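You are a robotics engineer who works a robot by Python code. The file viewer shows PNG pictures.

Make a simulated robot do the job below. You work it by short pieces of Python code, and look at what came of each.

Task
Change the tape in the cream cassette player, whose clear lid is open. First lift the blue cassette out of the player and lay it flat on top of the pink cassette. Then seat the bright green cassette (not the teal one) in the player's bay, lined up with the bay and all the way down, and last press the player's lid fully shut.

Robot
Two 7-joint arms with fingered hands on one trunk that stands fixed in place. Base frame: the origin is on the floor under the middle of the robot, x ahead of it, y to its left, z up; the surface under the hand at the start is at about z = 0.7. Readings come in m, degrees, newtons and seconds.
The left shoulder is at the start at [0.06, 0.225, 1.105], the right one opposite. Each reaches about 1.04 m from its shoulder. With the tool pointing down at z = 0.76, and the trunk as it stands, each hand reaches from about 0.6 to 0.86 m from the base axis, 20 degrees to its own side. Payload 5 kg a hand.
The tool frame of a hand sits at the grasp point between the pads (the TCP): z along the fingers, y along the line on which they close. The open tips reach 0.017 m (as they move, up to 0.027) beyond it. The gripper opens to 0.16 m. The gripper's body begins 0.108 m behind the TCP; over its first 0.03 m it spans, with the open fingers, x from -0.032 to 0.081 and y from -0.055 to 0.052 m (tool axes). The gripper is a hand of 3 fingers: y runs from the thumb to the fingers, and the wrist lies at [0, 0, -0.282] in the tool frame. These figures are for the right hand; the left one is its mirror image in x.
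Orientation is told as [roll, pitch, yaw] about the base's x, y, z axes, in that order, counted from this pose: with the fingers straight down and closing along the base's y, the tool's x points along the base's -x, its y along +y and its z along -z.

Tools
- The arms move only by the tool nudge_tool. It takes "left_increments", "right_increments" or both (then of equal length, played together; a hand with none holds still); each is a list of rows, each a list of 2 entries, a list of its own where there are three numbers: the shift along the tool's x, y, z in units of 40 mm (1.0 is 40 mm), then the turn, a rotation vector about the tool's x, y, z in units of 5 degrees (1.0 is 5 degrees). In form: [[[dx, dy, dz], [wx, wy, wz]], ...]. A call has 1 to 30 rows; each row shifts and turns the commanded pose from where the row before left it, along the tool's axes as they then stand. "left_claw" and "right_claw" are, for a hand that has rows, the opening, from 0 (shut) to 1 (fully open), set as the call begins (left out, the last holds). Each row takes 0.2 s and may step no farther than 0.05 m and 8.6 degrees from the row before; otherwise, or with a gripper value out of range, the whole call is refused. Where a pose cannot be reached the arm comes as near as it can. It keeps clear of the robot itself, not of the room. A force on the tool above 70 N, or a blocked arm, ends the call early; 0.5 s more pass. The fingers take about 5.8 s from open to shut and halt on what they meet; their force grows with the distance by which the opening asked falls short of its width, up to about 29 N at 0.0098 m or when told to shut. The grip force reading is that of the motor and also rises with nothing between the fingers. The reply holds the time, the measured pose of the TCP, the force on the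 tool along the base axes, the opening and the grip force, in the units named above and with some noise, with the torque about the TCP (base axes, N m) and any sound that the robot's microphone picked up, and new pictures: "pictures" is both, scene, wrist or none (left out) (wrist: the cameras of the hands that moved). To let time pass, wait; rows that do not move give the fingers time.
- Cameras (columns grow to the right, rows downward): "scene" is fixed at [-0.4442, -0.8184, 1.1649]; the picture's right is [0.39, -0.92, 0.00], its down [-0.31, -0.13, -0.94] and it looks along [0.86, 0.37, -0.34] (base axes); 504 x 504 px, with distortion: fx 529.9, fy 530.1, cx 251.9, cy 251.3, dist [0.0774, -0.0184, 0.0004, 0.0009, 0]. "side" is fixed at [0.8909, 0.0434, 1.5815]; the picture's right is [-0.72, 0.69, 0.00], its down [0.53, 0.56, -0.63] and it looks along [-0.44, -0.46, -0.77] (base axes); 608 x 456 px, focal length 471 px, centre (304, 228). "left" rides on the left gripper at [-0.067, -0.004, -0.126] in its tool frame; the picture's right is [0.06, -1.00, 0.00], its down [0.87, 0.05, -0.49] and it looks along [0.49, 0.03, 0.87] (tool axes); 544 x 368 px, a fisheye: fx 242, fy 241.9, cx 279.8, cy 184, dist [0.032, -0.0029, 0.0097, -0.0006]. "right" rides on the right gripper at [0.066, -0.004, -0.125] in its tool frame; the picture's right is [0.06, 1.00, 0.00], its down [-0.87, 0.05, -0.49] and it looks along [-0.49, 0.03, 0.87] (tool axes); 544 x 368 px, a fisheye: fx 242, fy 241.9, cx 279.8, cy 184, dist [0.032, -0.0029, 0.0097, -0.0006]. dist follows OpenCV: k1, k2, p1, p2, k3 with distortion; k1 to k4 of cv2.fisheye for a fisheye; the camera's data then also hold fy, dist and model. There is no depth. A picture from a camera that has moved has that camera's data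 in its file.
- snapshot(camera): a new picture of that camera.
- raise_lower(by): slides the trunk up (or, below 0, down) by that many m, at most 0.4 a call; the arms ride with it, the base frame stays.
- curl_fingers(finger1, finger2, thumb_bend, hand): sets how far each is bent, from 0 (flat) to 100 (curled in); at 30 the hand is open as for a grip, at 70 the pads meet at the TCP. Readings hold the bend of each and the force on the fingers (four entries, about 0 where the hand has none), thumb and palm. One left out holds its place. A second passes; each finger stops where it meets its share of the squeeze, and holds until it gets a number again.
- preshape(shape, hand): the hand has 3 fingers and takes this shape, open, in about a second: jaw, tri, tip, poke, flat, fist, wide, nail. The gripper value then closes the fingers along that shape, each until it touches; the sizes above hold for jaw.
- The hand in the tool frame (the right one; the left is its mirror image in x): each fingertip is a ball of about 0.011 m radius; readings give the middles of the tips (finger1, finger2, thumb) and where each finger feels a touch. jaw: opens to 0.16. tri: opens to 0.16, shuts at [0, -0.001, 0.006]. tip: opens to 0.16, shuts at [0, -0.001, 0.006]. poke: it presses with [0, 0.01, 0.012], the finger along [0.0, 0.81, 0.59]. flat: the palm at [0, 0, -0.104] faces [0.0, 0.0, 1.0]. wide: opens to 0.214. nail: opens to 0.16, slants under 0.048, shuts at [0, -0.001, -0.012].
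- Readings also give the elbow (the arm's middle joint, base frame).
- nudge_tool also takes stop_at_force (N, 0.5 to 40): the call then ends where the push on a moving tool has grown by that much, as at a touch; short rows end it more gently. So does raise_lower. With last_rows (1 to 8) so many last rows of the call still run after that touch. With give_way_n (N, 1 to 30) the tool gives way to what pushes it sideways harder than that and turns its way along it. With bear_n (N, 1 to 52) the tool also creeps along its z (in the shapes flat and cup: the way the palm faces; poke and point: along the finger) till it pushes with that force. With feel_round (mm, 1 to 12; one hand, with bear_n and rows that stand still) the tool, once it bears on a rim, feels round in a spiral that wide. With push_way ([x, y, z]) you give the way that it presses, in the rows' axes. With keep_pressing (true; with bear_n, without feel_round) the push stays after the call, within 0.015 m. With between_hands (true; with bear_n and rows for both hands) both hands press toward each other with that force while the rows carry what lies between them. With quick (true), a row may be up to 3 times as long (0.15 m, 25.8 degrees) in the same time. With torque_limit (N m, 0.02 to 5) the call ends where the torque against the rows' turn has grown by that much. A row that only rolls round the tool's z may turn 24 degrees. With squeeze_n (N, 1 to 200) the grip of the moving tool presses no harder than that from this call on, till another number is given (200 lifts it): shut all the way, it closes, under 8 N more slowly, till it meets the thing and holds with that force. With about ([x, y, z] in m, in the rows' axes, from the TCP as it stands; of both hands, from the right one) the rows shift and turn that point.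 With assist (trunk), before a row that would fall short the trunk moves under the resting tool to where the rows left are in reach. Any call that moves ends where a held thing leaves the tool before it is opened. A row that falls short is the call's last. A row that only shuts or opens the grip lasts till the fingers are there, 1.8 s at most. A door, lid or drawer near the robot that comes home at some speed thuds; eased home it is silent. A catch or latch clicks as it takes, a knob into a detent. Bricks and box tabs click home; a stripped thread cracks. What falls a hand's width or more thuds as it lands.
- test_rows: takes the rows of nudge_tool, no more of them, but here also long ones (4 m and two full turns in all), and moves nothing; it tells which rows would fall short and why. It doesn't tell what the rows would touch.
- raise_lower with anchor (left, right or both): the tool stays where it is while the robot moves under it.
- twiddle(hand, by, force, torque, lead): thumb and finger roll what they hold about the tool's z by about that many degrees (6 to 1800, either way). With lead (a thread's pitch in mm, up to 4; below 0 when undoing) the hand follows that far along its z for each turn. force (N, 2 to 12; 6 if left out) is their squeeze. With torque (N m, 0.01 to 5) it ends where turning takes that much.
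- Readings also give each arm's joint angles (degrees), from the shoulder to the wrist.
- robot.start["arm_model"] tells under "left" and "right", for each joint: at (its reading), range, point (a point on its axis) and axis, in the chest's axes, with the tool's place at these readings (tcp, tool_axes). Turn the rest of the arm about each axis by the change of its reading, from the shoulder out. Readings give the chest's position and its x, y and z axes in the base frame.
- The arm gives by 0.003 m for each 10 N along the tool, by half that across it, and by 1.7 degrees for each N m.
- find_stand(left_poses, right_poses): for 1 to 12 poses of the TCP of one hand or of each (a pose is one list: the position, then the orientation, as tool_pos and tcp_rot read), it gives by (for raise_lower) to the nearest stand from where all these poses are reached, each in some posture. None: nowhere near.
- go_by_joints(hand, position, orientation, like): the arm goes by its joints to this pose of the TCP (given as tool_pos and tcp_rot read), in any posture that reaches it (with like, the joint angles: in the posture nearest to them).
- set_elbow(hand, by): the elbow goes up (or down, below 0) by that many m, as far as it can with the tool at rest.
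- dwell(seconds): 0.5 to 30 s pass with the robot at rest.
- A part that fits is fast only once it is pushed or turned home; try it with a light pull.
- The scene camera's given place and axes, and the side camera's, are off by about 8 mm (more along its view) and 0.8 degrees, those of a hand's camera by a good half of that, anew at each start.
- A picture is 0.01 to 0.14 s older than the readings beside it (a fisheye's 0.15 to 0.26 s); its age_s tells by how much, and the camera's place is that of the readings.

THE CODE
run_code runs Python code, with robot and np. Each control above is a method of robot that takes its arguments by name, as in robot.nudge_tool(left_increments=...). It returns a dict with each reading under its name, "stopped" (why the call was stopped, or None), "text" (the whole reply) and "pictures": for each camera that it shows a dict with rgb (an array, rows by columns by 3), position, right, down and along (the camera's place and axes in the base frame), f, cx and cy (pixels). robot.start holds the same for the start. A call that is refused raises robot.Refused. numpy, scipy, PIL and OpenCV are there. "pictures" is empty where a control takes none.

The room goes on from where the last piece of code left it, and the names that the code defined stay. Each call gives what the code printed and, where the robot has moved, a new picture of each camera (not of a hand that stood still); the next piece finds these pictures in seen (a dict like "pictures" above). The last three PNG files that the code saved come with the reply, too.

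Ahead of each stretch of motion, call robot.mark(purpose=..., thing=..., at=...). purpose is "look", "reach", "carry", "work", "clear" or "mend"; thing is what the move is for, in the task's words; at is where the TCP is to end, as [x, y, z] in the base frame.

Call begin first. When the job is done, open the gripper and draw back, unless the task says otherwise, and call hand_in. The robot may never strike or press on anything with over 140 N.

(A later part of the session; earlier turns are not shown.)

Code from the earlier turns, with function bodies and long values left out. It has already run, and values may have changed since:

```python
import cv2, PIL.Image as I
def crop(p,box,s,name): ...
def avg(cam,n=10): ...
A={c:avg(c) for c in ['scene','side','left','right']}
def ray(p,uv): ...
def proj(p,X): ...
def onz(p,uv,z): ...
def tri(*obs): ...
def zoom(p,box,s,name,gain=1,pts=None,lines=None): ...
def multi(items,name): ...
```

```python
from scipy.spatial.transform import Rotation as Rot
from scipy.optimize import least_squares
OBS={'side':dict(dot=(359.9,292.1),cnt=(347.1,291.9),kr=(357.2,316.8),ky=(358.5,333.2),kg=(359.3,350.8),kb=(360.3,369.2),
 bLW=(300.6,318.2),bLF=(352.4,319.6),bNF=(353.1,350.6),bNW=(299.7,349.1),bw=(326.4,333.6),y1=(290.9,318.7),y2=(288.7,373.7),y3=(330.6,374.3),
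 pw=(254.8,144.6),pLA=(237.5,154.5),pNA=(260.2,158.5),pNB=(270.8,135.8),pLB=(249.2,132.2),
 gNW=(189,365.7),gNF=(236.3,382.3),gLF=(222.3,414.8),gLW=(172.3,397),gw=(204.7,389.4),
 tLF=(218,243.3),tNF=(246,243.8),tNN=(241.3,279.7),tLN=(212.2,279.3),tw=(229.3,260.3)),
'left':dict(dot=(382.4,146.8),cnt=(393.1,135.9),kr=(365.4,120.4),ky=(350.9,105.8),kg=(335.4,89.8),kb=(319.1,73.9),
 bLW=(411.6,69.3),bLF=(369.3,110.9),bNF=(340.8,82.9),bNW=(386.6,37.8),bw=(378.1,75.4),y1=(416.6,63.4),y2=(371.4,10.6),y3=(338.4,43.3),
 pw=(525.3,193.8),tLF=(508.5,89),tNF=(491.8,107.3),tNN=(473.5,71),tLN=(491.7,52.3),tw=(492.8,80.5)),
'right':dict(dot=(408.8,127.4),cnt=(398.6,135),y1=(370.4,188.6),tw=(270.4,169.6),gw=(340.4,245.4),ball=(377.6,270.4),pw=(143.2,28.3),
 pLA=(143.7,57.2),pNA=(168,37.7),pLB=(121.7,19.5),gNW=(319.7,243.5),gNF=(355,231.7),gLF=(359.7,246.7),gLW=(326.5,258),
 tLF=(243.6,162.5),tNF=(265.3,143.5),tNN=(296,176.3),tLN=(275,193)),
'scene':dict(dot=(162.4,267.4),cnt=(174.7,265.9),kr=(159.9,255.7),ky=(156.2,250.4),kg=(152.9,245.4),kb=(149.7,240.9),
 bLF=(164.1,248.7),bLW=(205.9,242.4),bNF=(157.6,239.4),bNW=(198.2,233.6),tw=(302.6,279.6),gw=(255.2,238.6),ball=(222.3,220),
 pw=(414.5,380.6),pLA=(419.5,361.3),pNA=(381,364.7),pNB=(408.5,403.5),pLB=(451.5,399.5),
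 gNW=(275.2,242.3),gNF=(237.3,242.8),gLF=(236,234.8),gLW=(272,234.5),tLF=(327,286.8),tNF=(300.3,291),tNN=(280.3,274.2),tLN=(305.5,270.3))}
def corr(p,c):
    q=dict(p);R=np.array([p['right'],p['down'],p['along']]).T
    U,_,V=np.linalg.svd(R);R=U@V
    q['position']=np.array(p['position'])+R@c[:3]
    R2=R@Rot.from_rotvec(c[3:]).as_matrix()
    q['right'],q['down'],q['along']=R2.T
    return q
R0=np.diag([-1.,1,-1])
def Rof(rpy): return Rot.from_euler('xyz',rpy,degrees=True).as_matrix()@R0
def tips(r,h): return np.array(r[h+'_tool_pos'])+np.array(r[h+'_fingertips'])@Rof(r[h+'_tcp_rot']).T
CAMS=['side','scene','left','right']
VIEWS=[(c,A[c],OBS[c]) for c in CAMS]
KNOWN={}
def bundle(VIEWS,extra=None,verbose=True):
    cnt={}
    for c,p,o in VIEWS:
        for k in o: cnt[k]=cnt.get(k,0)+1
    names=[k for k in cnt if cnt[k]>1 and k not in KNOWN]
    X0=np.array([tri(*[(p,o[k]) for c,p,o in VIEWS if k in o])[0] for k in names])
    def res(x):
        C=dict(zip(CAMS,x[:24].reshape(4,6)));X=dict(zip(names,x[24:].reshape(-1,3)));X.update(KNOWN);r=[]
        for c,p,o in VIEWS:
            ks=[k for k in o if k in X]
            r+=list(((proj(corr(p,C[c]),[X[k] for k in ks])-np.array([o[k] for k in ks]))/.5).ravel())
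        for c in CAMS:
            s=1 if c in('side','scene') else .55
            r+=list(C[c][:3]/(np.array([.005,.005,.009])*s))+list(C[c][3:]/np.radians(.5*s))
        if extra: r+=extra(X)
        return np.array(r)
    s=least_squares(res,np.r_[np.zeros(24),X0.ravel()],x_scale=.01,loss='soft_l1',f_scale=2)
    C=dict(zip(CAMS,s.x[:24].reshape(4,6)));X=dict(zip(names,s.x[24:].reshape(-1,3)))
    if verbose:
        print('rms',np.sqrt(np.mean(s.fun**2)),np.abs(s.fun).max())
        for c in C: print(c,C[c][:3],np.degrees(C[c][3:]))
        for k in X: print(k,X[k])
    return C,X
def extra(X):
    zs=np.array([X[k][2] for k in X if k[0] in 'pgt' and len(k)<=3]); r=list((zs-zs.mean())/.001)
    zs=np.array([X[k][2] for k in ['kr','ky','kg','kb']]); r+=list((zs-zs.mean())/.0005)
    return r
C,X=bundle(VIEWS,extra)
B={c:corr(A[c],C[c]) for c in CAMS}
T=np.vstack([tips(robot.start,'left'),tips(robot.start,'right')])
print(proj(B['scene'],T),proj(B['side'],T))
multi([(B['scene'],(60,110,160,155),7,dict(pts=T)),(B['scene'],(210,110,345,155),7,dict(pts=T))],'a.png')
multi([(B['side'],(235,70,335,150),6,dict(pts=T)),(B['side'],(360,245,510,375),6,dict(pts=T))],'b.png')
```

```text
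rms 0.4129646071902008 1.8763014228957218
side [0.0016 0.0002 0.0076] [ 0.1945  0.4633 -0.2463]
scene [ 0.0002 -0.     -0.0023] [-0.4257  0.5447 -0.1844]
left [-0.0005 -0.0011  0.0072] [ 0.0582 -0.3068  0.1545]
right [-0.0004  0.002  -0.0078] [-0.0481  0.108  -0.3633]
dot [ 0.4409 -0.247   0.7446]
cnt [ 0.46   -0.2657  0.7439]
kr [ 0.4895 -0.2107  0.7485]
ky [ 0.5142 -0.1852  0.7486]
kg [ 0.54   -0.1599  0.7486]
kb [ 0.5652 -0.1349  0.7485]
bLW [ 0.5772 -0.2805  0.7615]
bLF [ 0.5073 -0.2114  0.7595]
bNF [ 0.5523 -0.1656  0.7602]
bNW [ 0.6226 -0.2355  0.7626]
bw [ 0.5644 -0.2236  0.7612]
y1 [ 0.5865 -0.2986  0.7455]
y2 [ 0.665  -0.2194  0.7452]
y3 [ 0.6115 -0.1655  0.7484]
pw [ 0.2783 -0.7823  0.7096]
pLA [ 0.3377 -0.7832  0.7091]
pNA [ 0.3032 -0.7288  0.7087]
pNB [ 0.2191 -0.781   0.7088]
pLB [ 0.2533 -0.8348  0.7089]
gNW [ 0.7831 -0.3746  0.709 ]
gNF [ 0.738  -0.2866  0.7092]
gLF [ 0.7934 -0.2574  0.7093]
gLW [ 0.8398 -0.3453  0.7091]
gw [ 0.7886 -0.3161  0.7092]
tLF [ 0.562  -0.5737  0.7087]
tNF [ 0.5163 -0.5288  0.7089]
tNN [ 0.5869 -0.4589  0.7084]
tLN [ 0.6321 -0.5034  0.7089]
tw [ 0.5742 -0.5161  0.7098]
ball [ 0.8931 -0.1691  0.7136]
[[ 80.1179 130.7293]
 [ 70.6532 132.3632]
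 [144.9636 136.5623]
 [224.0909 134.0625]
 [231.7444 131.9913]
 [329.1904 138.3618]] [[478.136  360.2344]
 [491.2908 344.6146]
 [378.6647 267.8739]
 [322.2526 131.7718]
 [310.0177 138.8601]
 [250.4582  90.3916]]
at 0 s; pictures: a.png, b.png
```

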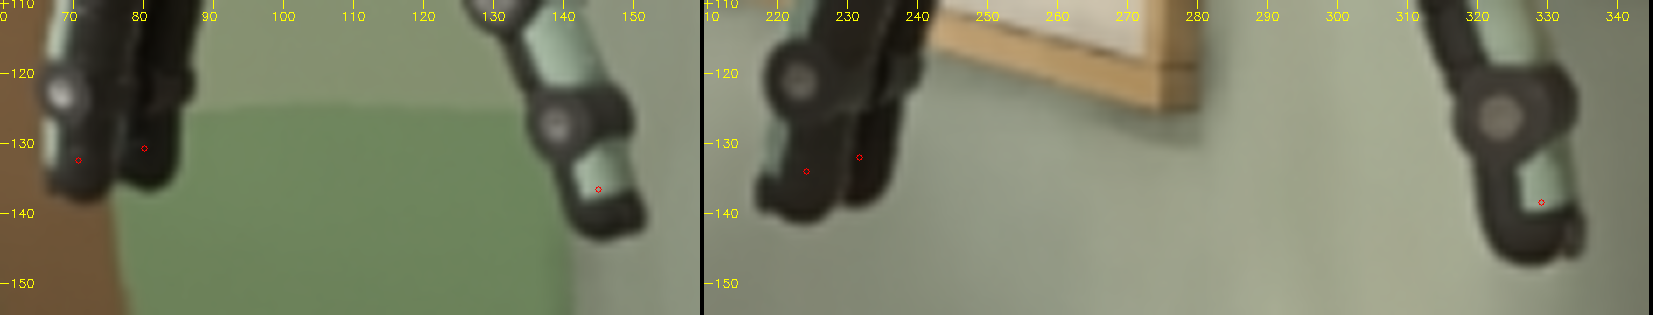

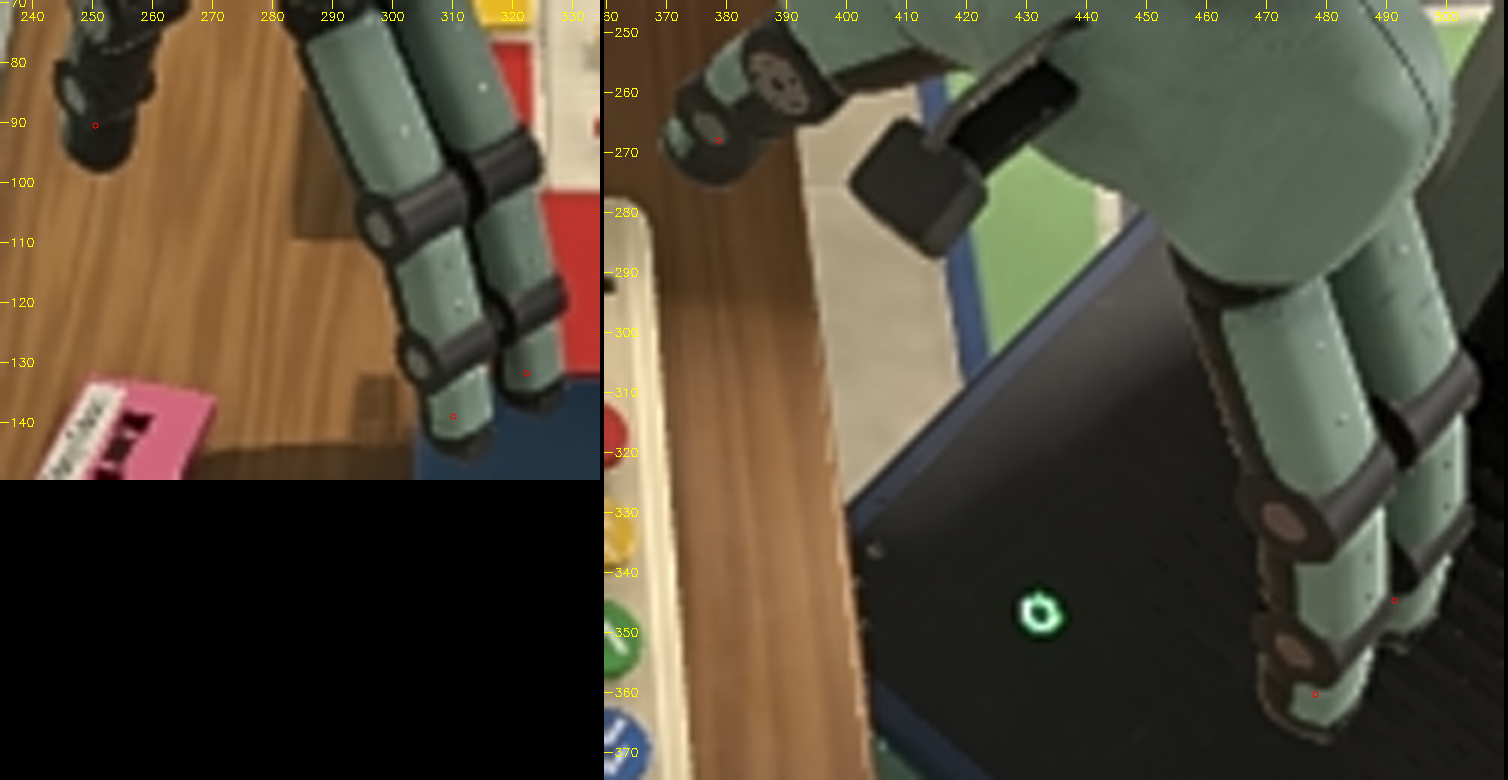

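```python
for n,t in zip(['Lf1','Lf2','Lt','Rf1','Rf2','Rt'],T): KNOWN[n]=t
OBS['scene'].update(Lf1=(80.7,131.6),Lf2=(71.5,133.3),Lt=(145.3,138.6),Rf1=(223.7,135.2),Rf2=(231,133.3),Rt=(327.6,141))
OBS['side'].update(Lf1=(478.5,359.5),Lt=(378.2,267.3),Rt=(251,92),Rf1=(322.5,132.3),Rf2=(310.5,140))
C,X=bundle(VIEWS,extra,False)
B={c:corr(A[c],C[c]) for c in CAMS}
a=np.radians(45); U=np.array([np.cos(a),np.sin(a),0]); V=np.array([np.sin(a),-np.cos(a),0]); Z=np.array([0,0,1.])
uv=lambda p:np.array([np.dot(p,U),np.dot(p,V),p[2]])
xyz=lambda u,v,z:u*U+v*V+z*Z
for c in C: print(c,C[c][:3],np.degrees(C[c][3:]))
for k in X: print(k,X[k],uv(X[k]))
zoom(B['side'],(0,0,300,456),3,'a.png')
zoom(B['scene'],(160,0,504,200),4,'b.png')
zoom(B['side'],(380,0,608,380),3,'c.png')
```

```text
side [0.003  0.0024 0.004 ] [ 0.3982  0.2977 -0.1291]
scene [ 0.002  -0.0003 -0.0086] [-0.3442  0.5432 -0.3587]
left [-0.0012 -0.0009  0.0044] [ 0.0803 -0.2062  0.2326]
right [-0.0015  0.0035 -0.0115] [-0.0929 -0.0028 -0.4572]
dot [ 0.4415 -0.2479  0.7456] [0.1369 0.4875 0.7456]
cnt [ 0.4607 -0.2666  0.7451] [0.1372 0.5143 0.7451]
kr [ 0.4904 -0.2114  0.7497] [0.1973 0.4963 0.7497]
ky [ 0.5152 -0.1858  0.7497] [0.2329 0.4957 0.7497]
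kg [ 0.5411 -0.1604  0.7497] [0.2692 0.4961 0.7497]
kb [ 0.5664 -0.1353  0.7497] [0.3048 0.4962 0.7497]
bLW [ 0.5784 -0.2813  0.7631] [0.2101 0.6079 0.7631]
bLF [ 0.5083 -0.212   0.7607] [0.2095 0.5093 0.7607]
bNF [ 0.5535 -0.166   0.7614] [0.274  0.5088 0.7614]
bNW [ 0.624  -0.2362  0.7643] [0.2743 0.6083 0.7643]
bw [ 0.5656 -0.2244  0.7623] [0.2413 0.5586 0.7623]
y1 [ 0.5877 -0.2996  0.7471] [0.2037 0.6275 0.7471]
y2 [ 0.6666 -0.22    0.747 ] [0.3157 0.6269 0.747 ]
y3 [ 0.6129 -0.166   0.7497] [0.316  0.5508 0.7497]
pw [ 0.278  -0.7861  0.7116] [-0.3593  0.7525  0.7116]
pLA [ 0.3377 -0.787   0.7111] [-0.3177  0.7953  0.7111]
pNA [ 0.303  -0.7324  0.7106] [-0.3036  0.7322  0.7106]
pNB [ 0.2184 -0.785   0.7108] [-0.4007  0.7095  0.7108]
pLB [ 0.2529 -0.8389  0.7109] [-0.4144  0.772   0.7109]
gNW [ 0.7848 -0.3759  0.711 ] [0.2892 0.8208 0.711 ]
gNF [ 0.7396 -0.2876  0.7111] [0.3196 0.7263 0.7111]
gLF [ 0.7951 -0.2582  0.7112] [0.3796 0.7448 0.7112]
gLW [ 0.8416 -0.3464  0.7112] [0.3502 0.8401 0.7112]
gw [ 0.7903 -0.3172  0.7112] [0.3346 0.7831 0.7112]
tLF [ 0.5631 -0.5762  0.7107] [-0.0092  0.8056  0.7107]
tNF [ 0.5172 -0.531   0.7107] [-0.0098  0.7412  0.7107]
tNN [ 0.5881 -0.4608  0.7103] [0.09   0.7417 0.7103]
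tLN [ 0.6334 -0.5054  0.7109] [0.0905 0.8053 0.7109]
tw [ 0.5753 -0.5182  0.7117] [0.0404 0.7732 0.7117]
ball [ 0.8945 -0.1699  0.7159] [0.5124 0.7526 0.7159]
at 0 s; pictures: a.png, b.png, c.png
```

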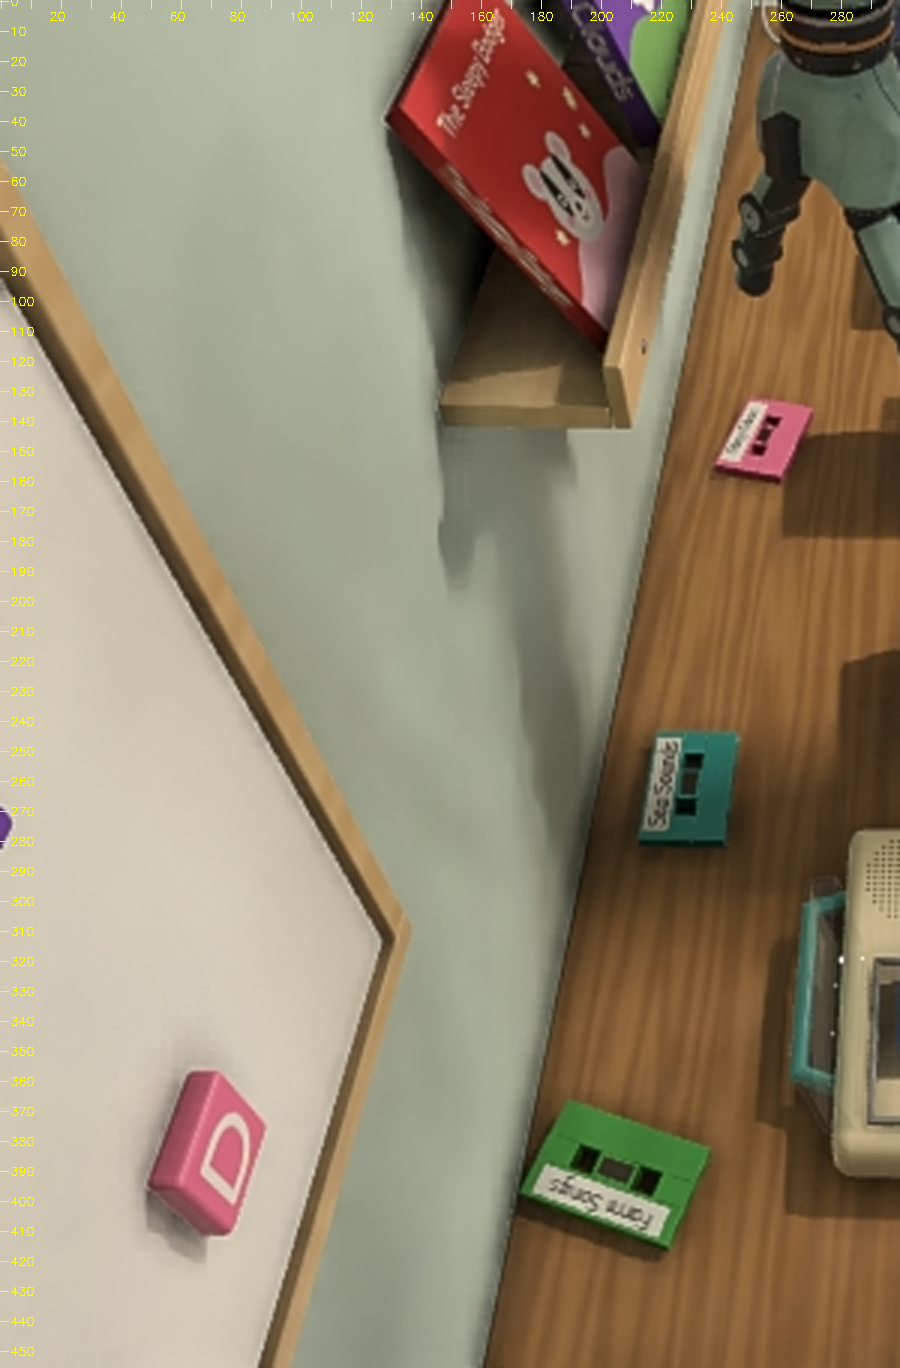

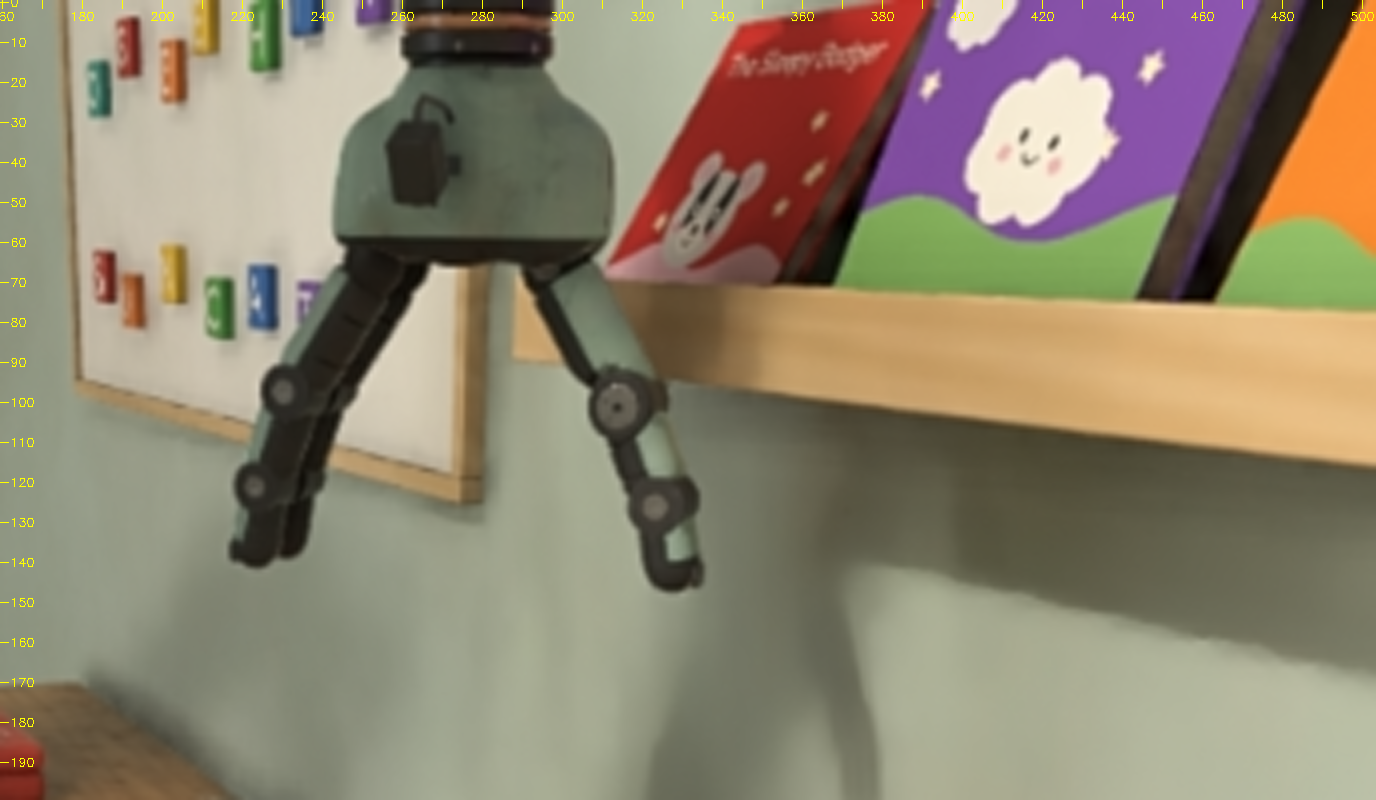

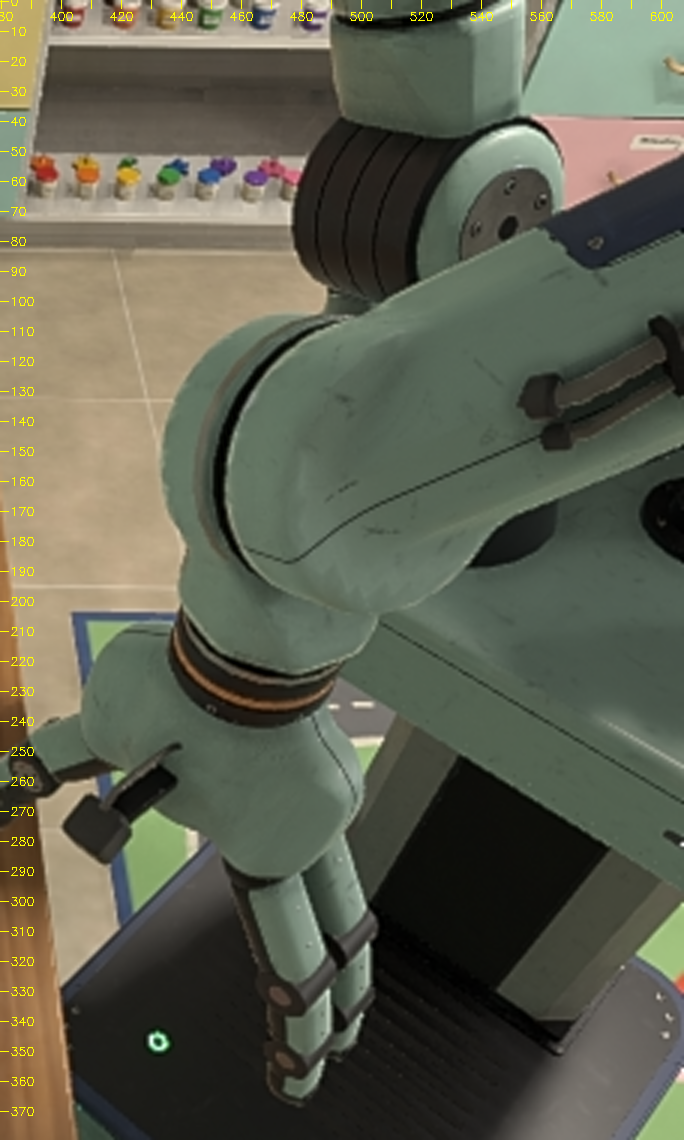

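```python
def onv(p,px,v):
    o,d=ray(p,px); return o+d*(v-o@V)/(d@V)
def onu(p,px,u):
    o,d=ray(p,px); return o+d*(u-o@U)/(d@U)
def t2(n,*o):
    x,e=tri(*o); print(n,uv(x),e); return x
t2('shelf top corner',(B['side'],(205,121.5)),(B['scene'],(288,68.5)))
t2('shelf bot corner',(B['side'],(210.3,142)),(B['scene'],(288,89)))
t2('wb corner',(B['side'],(136.5,309.5)),(B['scene'],(275.5,125)))
for px in [(162,455),(181,353),(200,254),(222,143),(249,3)]: print('wall',uv(onz(B['side'],px,.70)))
for px in [(413,452),(387,233),(362,10)]: print('front',uv(onz(B['side'],px,.70)))
for px in [(73,357),(88,378),(74,411),(58,393)]: print('D',uv(onv(B['side'],px,.825)))
t2('lid far top',(B['side'],(270,292)),(B['scene'],(232,212)),(B['left'],(467.5,53)))
t2('lid near top',(B['side'],(265,362)),(B['scene'],(213,198)))
t2('lid base near',(B['side'],(277,379)),(B['scene'],(206,234)))
print(uv(onz(B['side'],(277,379),.75)),uv(onu(B['scene'],(224,245),.2)))
t2('jack top',(B['side'],(354,131.5)),(B['scene'],(228,310)))
for px in [(228,310),(303,297),(352,334),(258,355)]: print('jack',uv(onz(B['scene'],px,.83)))
t2('jack knob',(B['scene'],(343,404)),(B['side'],(300,107)))
t2('pinkbox',(B['side'],(307.5,237)),(B['scene'],(231,264.5)),(B['right'],(336,119)))
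zoom(B['side'],(230,20,380,200),5,'a.png')
zoom(B['scene'],(215,280,470,450),5,'b.png')
multi([(B['side'],(258,285,300,390),9,dict(gain=1.5)),(B['right'],(350,185,405,270),10,dict(gain=2.5))],'c.png')
```

```text
shelf top corner [0.1007 0.751  1.1436] [0.0008, 0.0008]
shelf bot corner [0.0987 0.7503 1.1047] [0.0006, 0.0006]
wb corner [0.3348 0.8329 1.0045] [0.0018, 0.0018]
wall [0.4462 0.8412 0.7   ]
wall [0.2587 0.8438 0.7   ]
wall [0.0149 0.8459 0.7   ]
wall [-0.3777  0.8474  0.7   ]
wall [-1.2368  0.8536  0.7   ]
front [0.4313 0.4071 0.7   ]
front [-0.0592  0.4078  0.7   ]
front [-1.1925  0.4035  0.7   ]
D [0.4662 0.825  1.1388]
D [0.4691 0.825  1.0937]
D [0.5056 0.825  1.1006]
D [0.5033 0.825  1.1427]
lid far top [0.1977 0.6666 0.8338] [0.0018, 0.0008, 0.0016]
lid near top [0.3319 0.665  0.8336] [0.001, 0.001]
lid base near [0.3252 0.6459 0.7437] [0.0023, 0.0023]
[0.3271 0.6477 0.75  ] [0.2    0.6478 0.7548]
jack top [-0.271   0.4887  0.8345] [0.0003, 0.0003]
jack [-0.2624  0.4915  0.83  ]
jack [-0.2622  0.611   0.83  ]
jack [-0.3852  0.6182  0.83  ]
jack [-0.3887  0.4844  0.83  ]
jack knob [-0.4348  0.6052  0.7713] [0.0249, 0.0249]
pinkbox [0.0197 0.5989 0.7785] [0.0012, 0.0011, 0.0011]
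at 0 s; pictures: a.png, b.png, c.png
```

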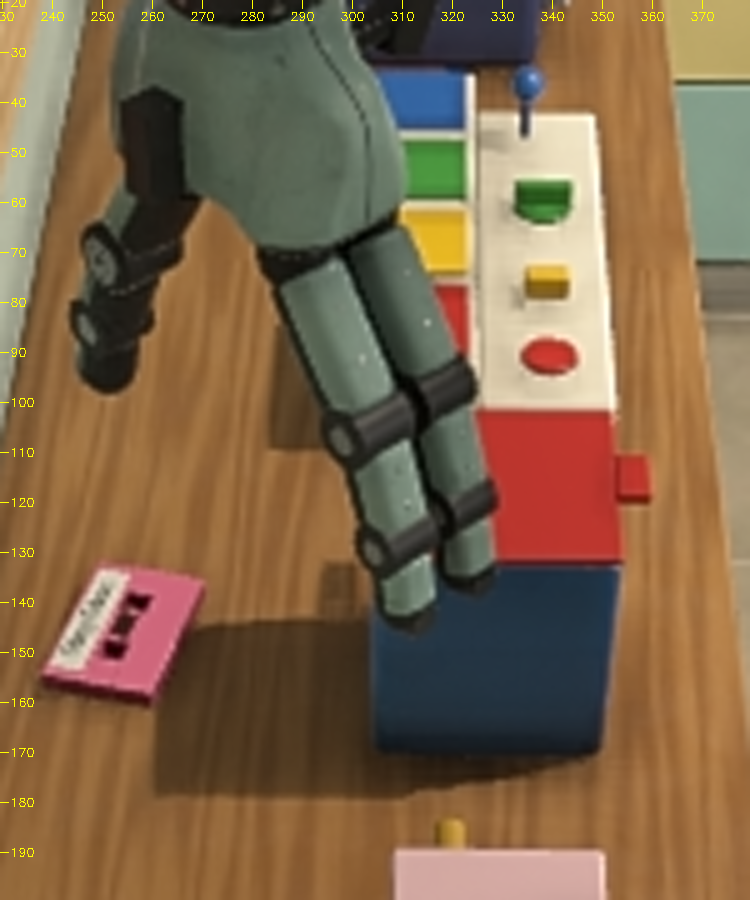

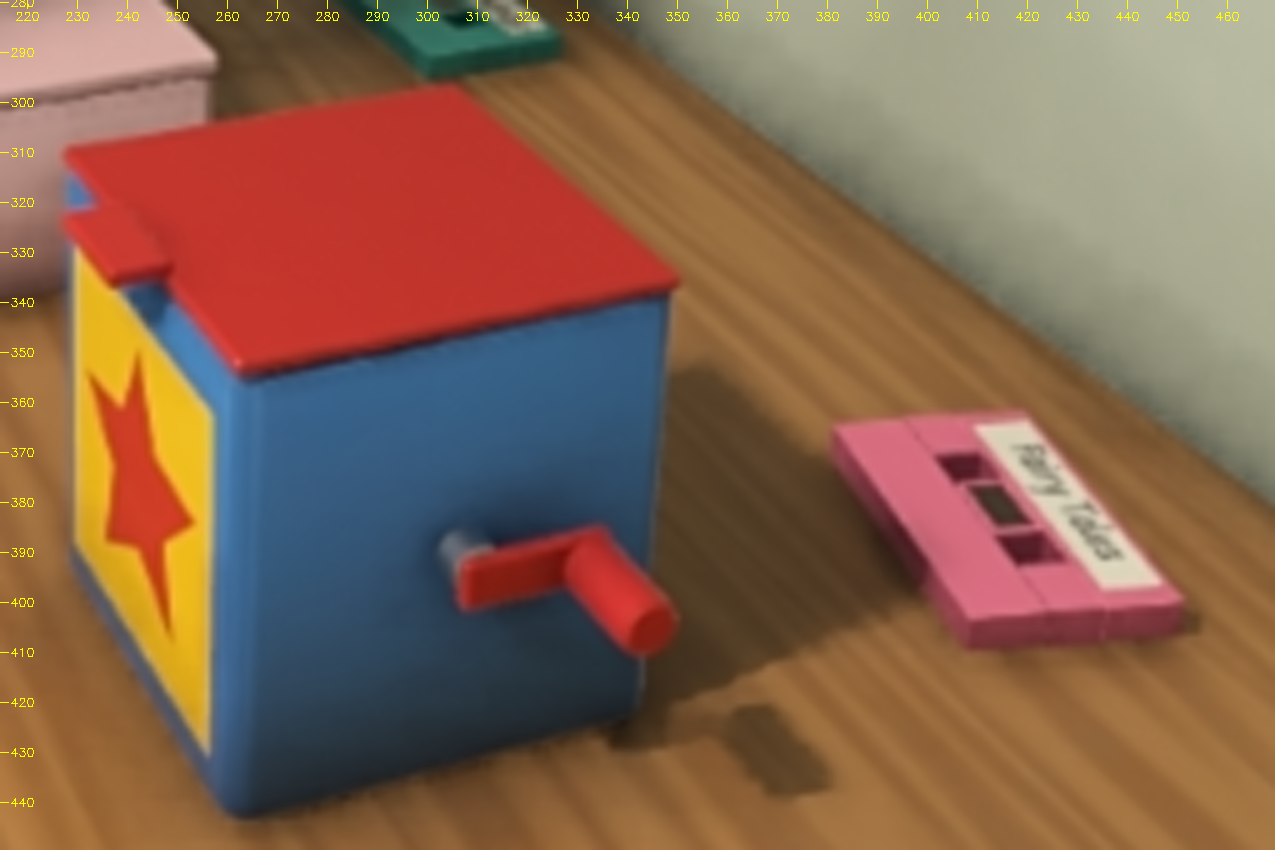

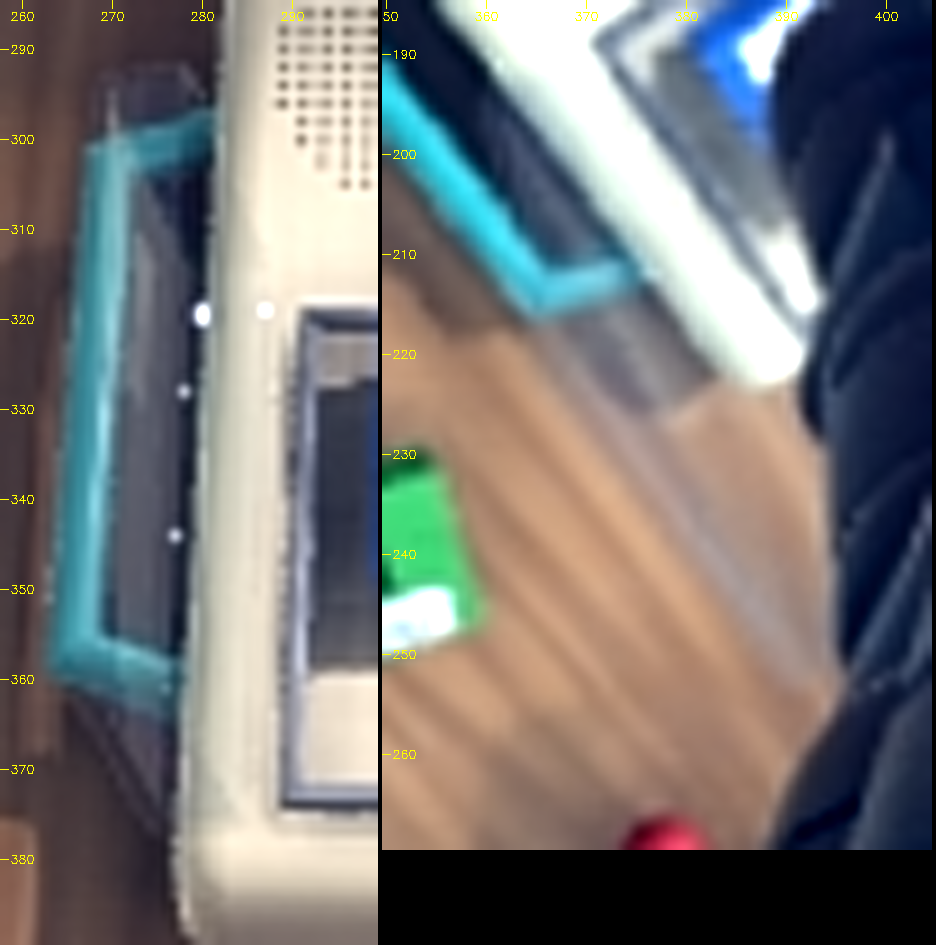

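```python
from scipy.spatial.transform import Slerp
from scipy.interpolate import PchipInterpolator, CubicSpline
def state(n=6):
    rs=[robot.snapshot(camera='side') for _ in range(n)]
    return rs
r=robot.snapshot(camera='right'); print({k:v for k,v in r.items() if k!='pictures'})
def rpy(R): return Rot.from_matrix(R@R0.T).as_euler('xyz',degrees=True)
def Ryaw(y): return Rof([0,0,y])
def rows_of(poses):
    rows=[]
    for (p0,Ra),(p1,Rb) in zip(poses[:-1],poses[1:]):
        rows.append([list(map(float,Ra.T@(p1-p0)/.04)),list(map(float,np.degrees(Rot.from_matrix(Ra.T@Rb).as_rotvec())/5))])
    return rows
def path(wps,step=.035,turn=7.,ramp=3):
    ps=np.array([w[0] for w in wps],float);Rs=Rot.from_matrix([w[1] for w in wps])
    d=np.maximum(np.linalg.norm(np.diff(ps,axis=0),axis=1)/step,np.degrees((Rs[:-1].inv()*Rs[1:]).magnitude())/turn)
    s=np.r_[0,np.cumsum(np.maximum(d,1e-6))]
    M=np.array([U,V,Z]); f=PchipInterpolator(s,ps@M.T); sl=Slerp(s,Rs)
    ss=np.linspace(0,s[-1],400);pp=f(ss)@M;RR=sl(ss)
    dd=np.maximum(np.linalg.norm(np.diff(pp,axis=0),axis=1)/step,np.degrees((RR[:-1].inv()*RR[1:]).magnitude())/turn)
    L=np.r_[0,np.cumsum(dd)]
    n=1
    while True:
        w=np.array([min(1,(i+1)/ramp,(n-i)/ramp) for i in range(n)])
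        if w.sum()>=L[-1]: break
        n+=1
    t=np.clip(np.interp(np.r_[0,np.cumsum(w)]/w.sum()*L[-1],L,ss),0,s[-1])
    return list(zip(f(t)@M,sl(t).as_matrix()))
def pose(r,h='right'): return np.array(r[h+'_tool_pos']),Rof(r[h+'_tcp_rot'])
def show(r,h='right'):
    print('t',r.get('time_s'),'stopped',r['stopped'])
    print('uvz',uv(np.array(r[h+'_tool_pos'])))
    for k in r:
        if k.startswith(h) or 'sound' in k or k=='chest position': print(' ',k,r[k])
    print('  tips uvz',[uv(t) for t in tips(r,h)])
cur=pose(robot.start)
for nm,p,y in [('blue',xyz(.242,.559,.775),-45),('pinkA',xyz(-.359,.752,.735),31.8),('pinkB',xyz(-.359,.752,.735),-148.2),('green',xyz(.337,.775,.726),-62.7),('bay',xyz(.26,.589,.775),-135)]:
    wps=[cur,(xyz(.242,.559,.85),Ryaw(-45)),(p,Ryaw(y))]
    print(nm,robot.test_rows(right_increments=rows_of(wps))['text'])
```

```text
{'stopped': None, 'text': 'taken', 'taken': ''}
blue every row is in reach
right fingertips at the last pose, as now bent (base frame): [[0.619, -0.149, 0.768], [0.64, -0.17, 0.768], [0.501, -0.288, 0.77]]
pinkA every row is in reach
right fingertips at the last pose, as now bent (base frame): [[0.217, -0.716, 0.728], [0.243, -0.7, 0.728], [0.326, -0.863, 0.731]]
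pinkB every row is in reach
right fingertips at the last pose, as now bent (base frame): [[0.338, -0.853, 0.729], [0.312, -0.869, 0.729], [0.229, -0.706, 0.73]]
green every row is in reach
right fingertips at the last pose, as now bent (base frame): [[0.859, -0.254, 0.719], [0.873, -0.281, 0.72], [0.704, -0.351, 0.721]]
bay every row is in reach
right fingertips at the last pose, as now bent (base frame): [[0.674, -0.285, 0.768], [0.653, -0.306, 0.768], [0.535, -0.167, 0.77]]
at 0 s; pictures: scene, side
```

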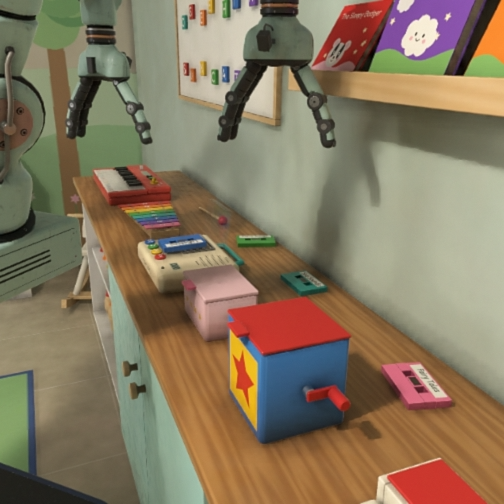

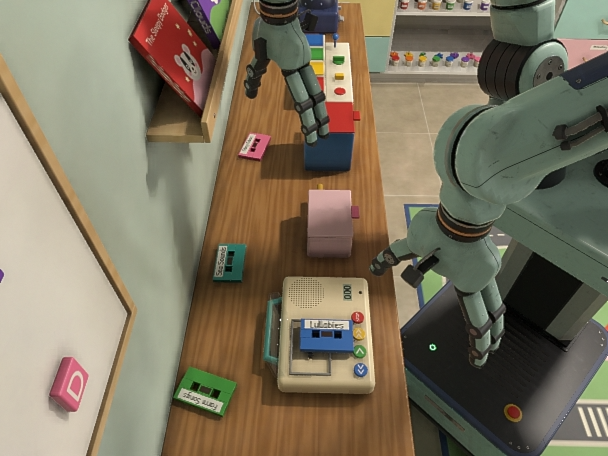

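```python
tgt=(xyz(.242,.559,.845),Ryaw(-45))
pr=path([cur,(xyz(.17,.575,.93),Ryaw(-35)),tgt],step=.035)
rr=rows_of(pr)
curL=pose(robot.start,'left')
tl=(curL[0]+.18*U,curL[1])
rl=rows_of(path([curL,tl],step=.035))
rl+= [[[0,0,0],[0,0,0]]]*(len(rr)-len(rl))
print(len(rr),robot.test_rows(right_increments=rr,left_increments=rl)['text'])
robot.mark(purpose='reach',thing='blue cassette',at=list(map(float,tgt[0])))
r=robot.nudge_tool(right_increments=rr,left_increments=rl,right_claw=.55)
cur=tgt;curL=tl
show(r);show(r,'left')
```

```text
14 every row is in reach
left fingertips at the last pose, as now bent (base frame): [[0.668, 0.145, 0.997], [0.638, 0.145, 0.997], [0.653, -0.038, 0.998]]
right fingertips at the last pose, as now bent (base frame): [[0.619, -0.149, 0.838], [0.64, -0.17, 0.838], [0.501, -0.288, 0.84]]
t 4.0 stopped None
uvz [0.2422 0.5591 0.8467]
  right_tool_pos [0.5666, -0.2241, 0.8467]
  right_tcp_rot [0.2, 0.1, -44.8]
  right_contact_force [0.2, -0.3, 0.5]
  right_torque [-0.01, 0.03, 0.03]
  right_gripper_width 0.0877
  right_grasp_force 0.2
  right_shape jaw
  right_bend [48.0, 48.0, 48.0]
  right_finger forces [0.0, 0.1, 0.0, 0.0, 0.0, 0.1]
  right_fingertips [[0.0148, 0.053, 0.0055], [-0.0149, 0.0535, 0.0065], [0.0001, -0.056, 0.0052]]
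  right_joint angles [-7.0, 37.3, -6.2, 109.8, -39.9, 42.8, -30.5]
  right_elbow [0.3341, -0.2997, 1.3944]
  right joints allow a turn about the tool's z of [320.0, -150.0]
  chest position [0.0076, -0.0111, 1.1078]
  tips uvz [array([0.2952, 0.5441, 0.8414]), array([0.2958, 0.5738, 0.8404]), array([0.1862, 0.5592, 0.8413])]
t 4.0 stopped None
uvz [0.5008 0.427  1.003 ]
  left_tool_pos [0.656, 0.0522, 1.003]
  left_tcp_rot [0.1, 0.2, -0.1]
  left_contact_force [1.1, -0.6, -0.4]
  left_torque [-0.01, 0.03, 0.02]
  left_gripper_width 0.1597
  left_grasp_force 0.0
  left_shape jaw
  left_bend [30.0, 30.0, 30.0]
  left_finger forces [0.1, 0.0, 0.0, 0.0, 0.0, 0.1]
  left_fingertips [[-0.0154, 0.0908, 0.0058], [0.016, 0.0906, 0.0058], [0.0006, -0.0918, 0.0045]]
  left_joint angles [-28.9, 43.9, -14.9, 78.4, -30.8, 76.4, 90.4]
  left_elbow [0.3345, 0.1846, 1.4004]
  left joints allow a turn about the tool's z of [280.0, -180.0]
  chest position [0.0076, -0.0111, 1.1078]
  tips uvz [array([0.576 , 0.3737, 0.9973]), array([0.5536, 0.3516, 0.9974]), array([0.4353, 0.4913, 0.9983])]
at 4 s; pictures: scene, right, left, side
```

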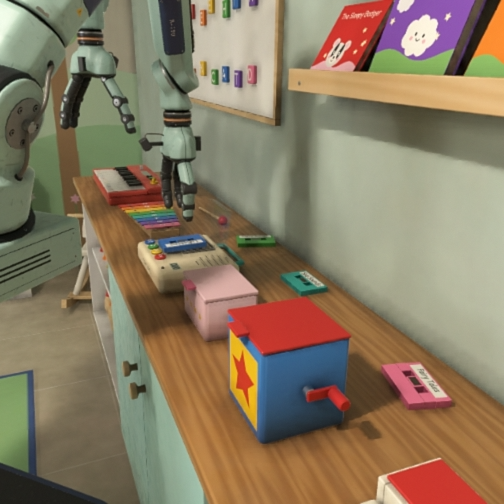

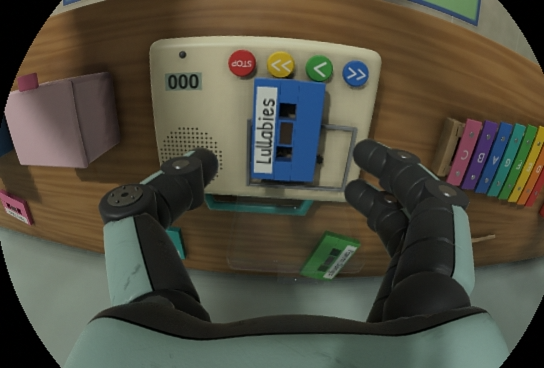

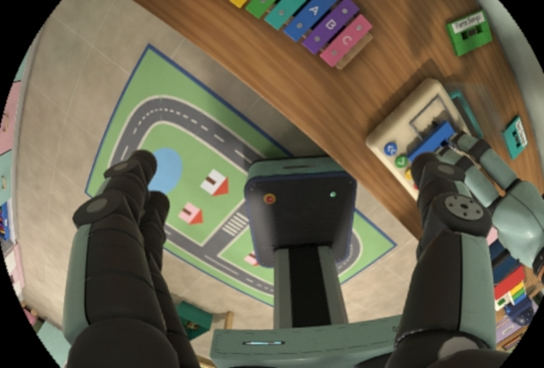

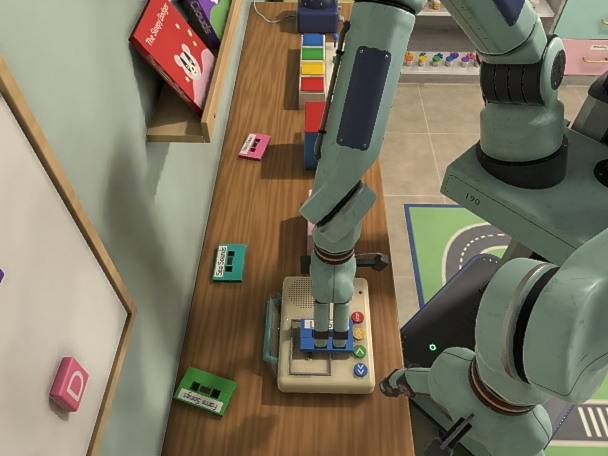

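```python
def avg(cam,n=8):
    ps=[robot.snapshot(camera=cam)['pictures'][cam] for i in range(n)]
    q=dict(ps[0]); q['f32']=np.mean([p['rgb'].astype(float) for p in ps],0); q['rgb']=np.clip(q['f32']+.5,0,255).astype(np.uint8)
    for k in ['position','right','down','along']: q[k]=np.mean([p[k] for p in ps],0)
    q['sd']=np.std([p['position'] for p in ps],0)
    return q
A1={c:avg(c) for c in CAMS}; r1=r
print(A1['right']['sd'],A1['right']['position'])
B1={c:corr(A1[c],C[c]) for c in CAMS}
allp=np.array(list(X.values()))
zoom(B1['right'],(160,35,390,215),6,'a.png',pts=allp)
zoom(B1['right'],(200,175,380,295),7,'b.png',gain=2.5)
multi([(B1['left'],(380,0,500,175),6,dict(pts=allp)),(B1['scene'],(130,60,240,260),5,dict(pts=tips(r,'right')))],'c.png')
```

```text
[0. 0. 0.] [ 0.5161 -0.1819  0.9716]
at 4 s; pictures: a.png, b.png, c.png
```

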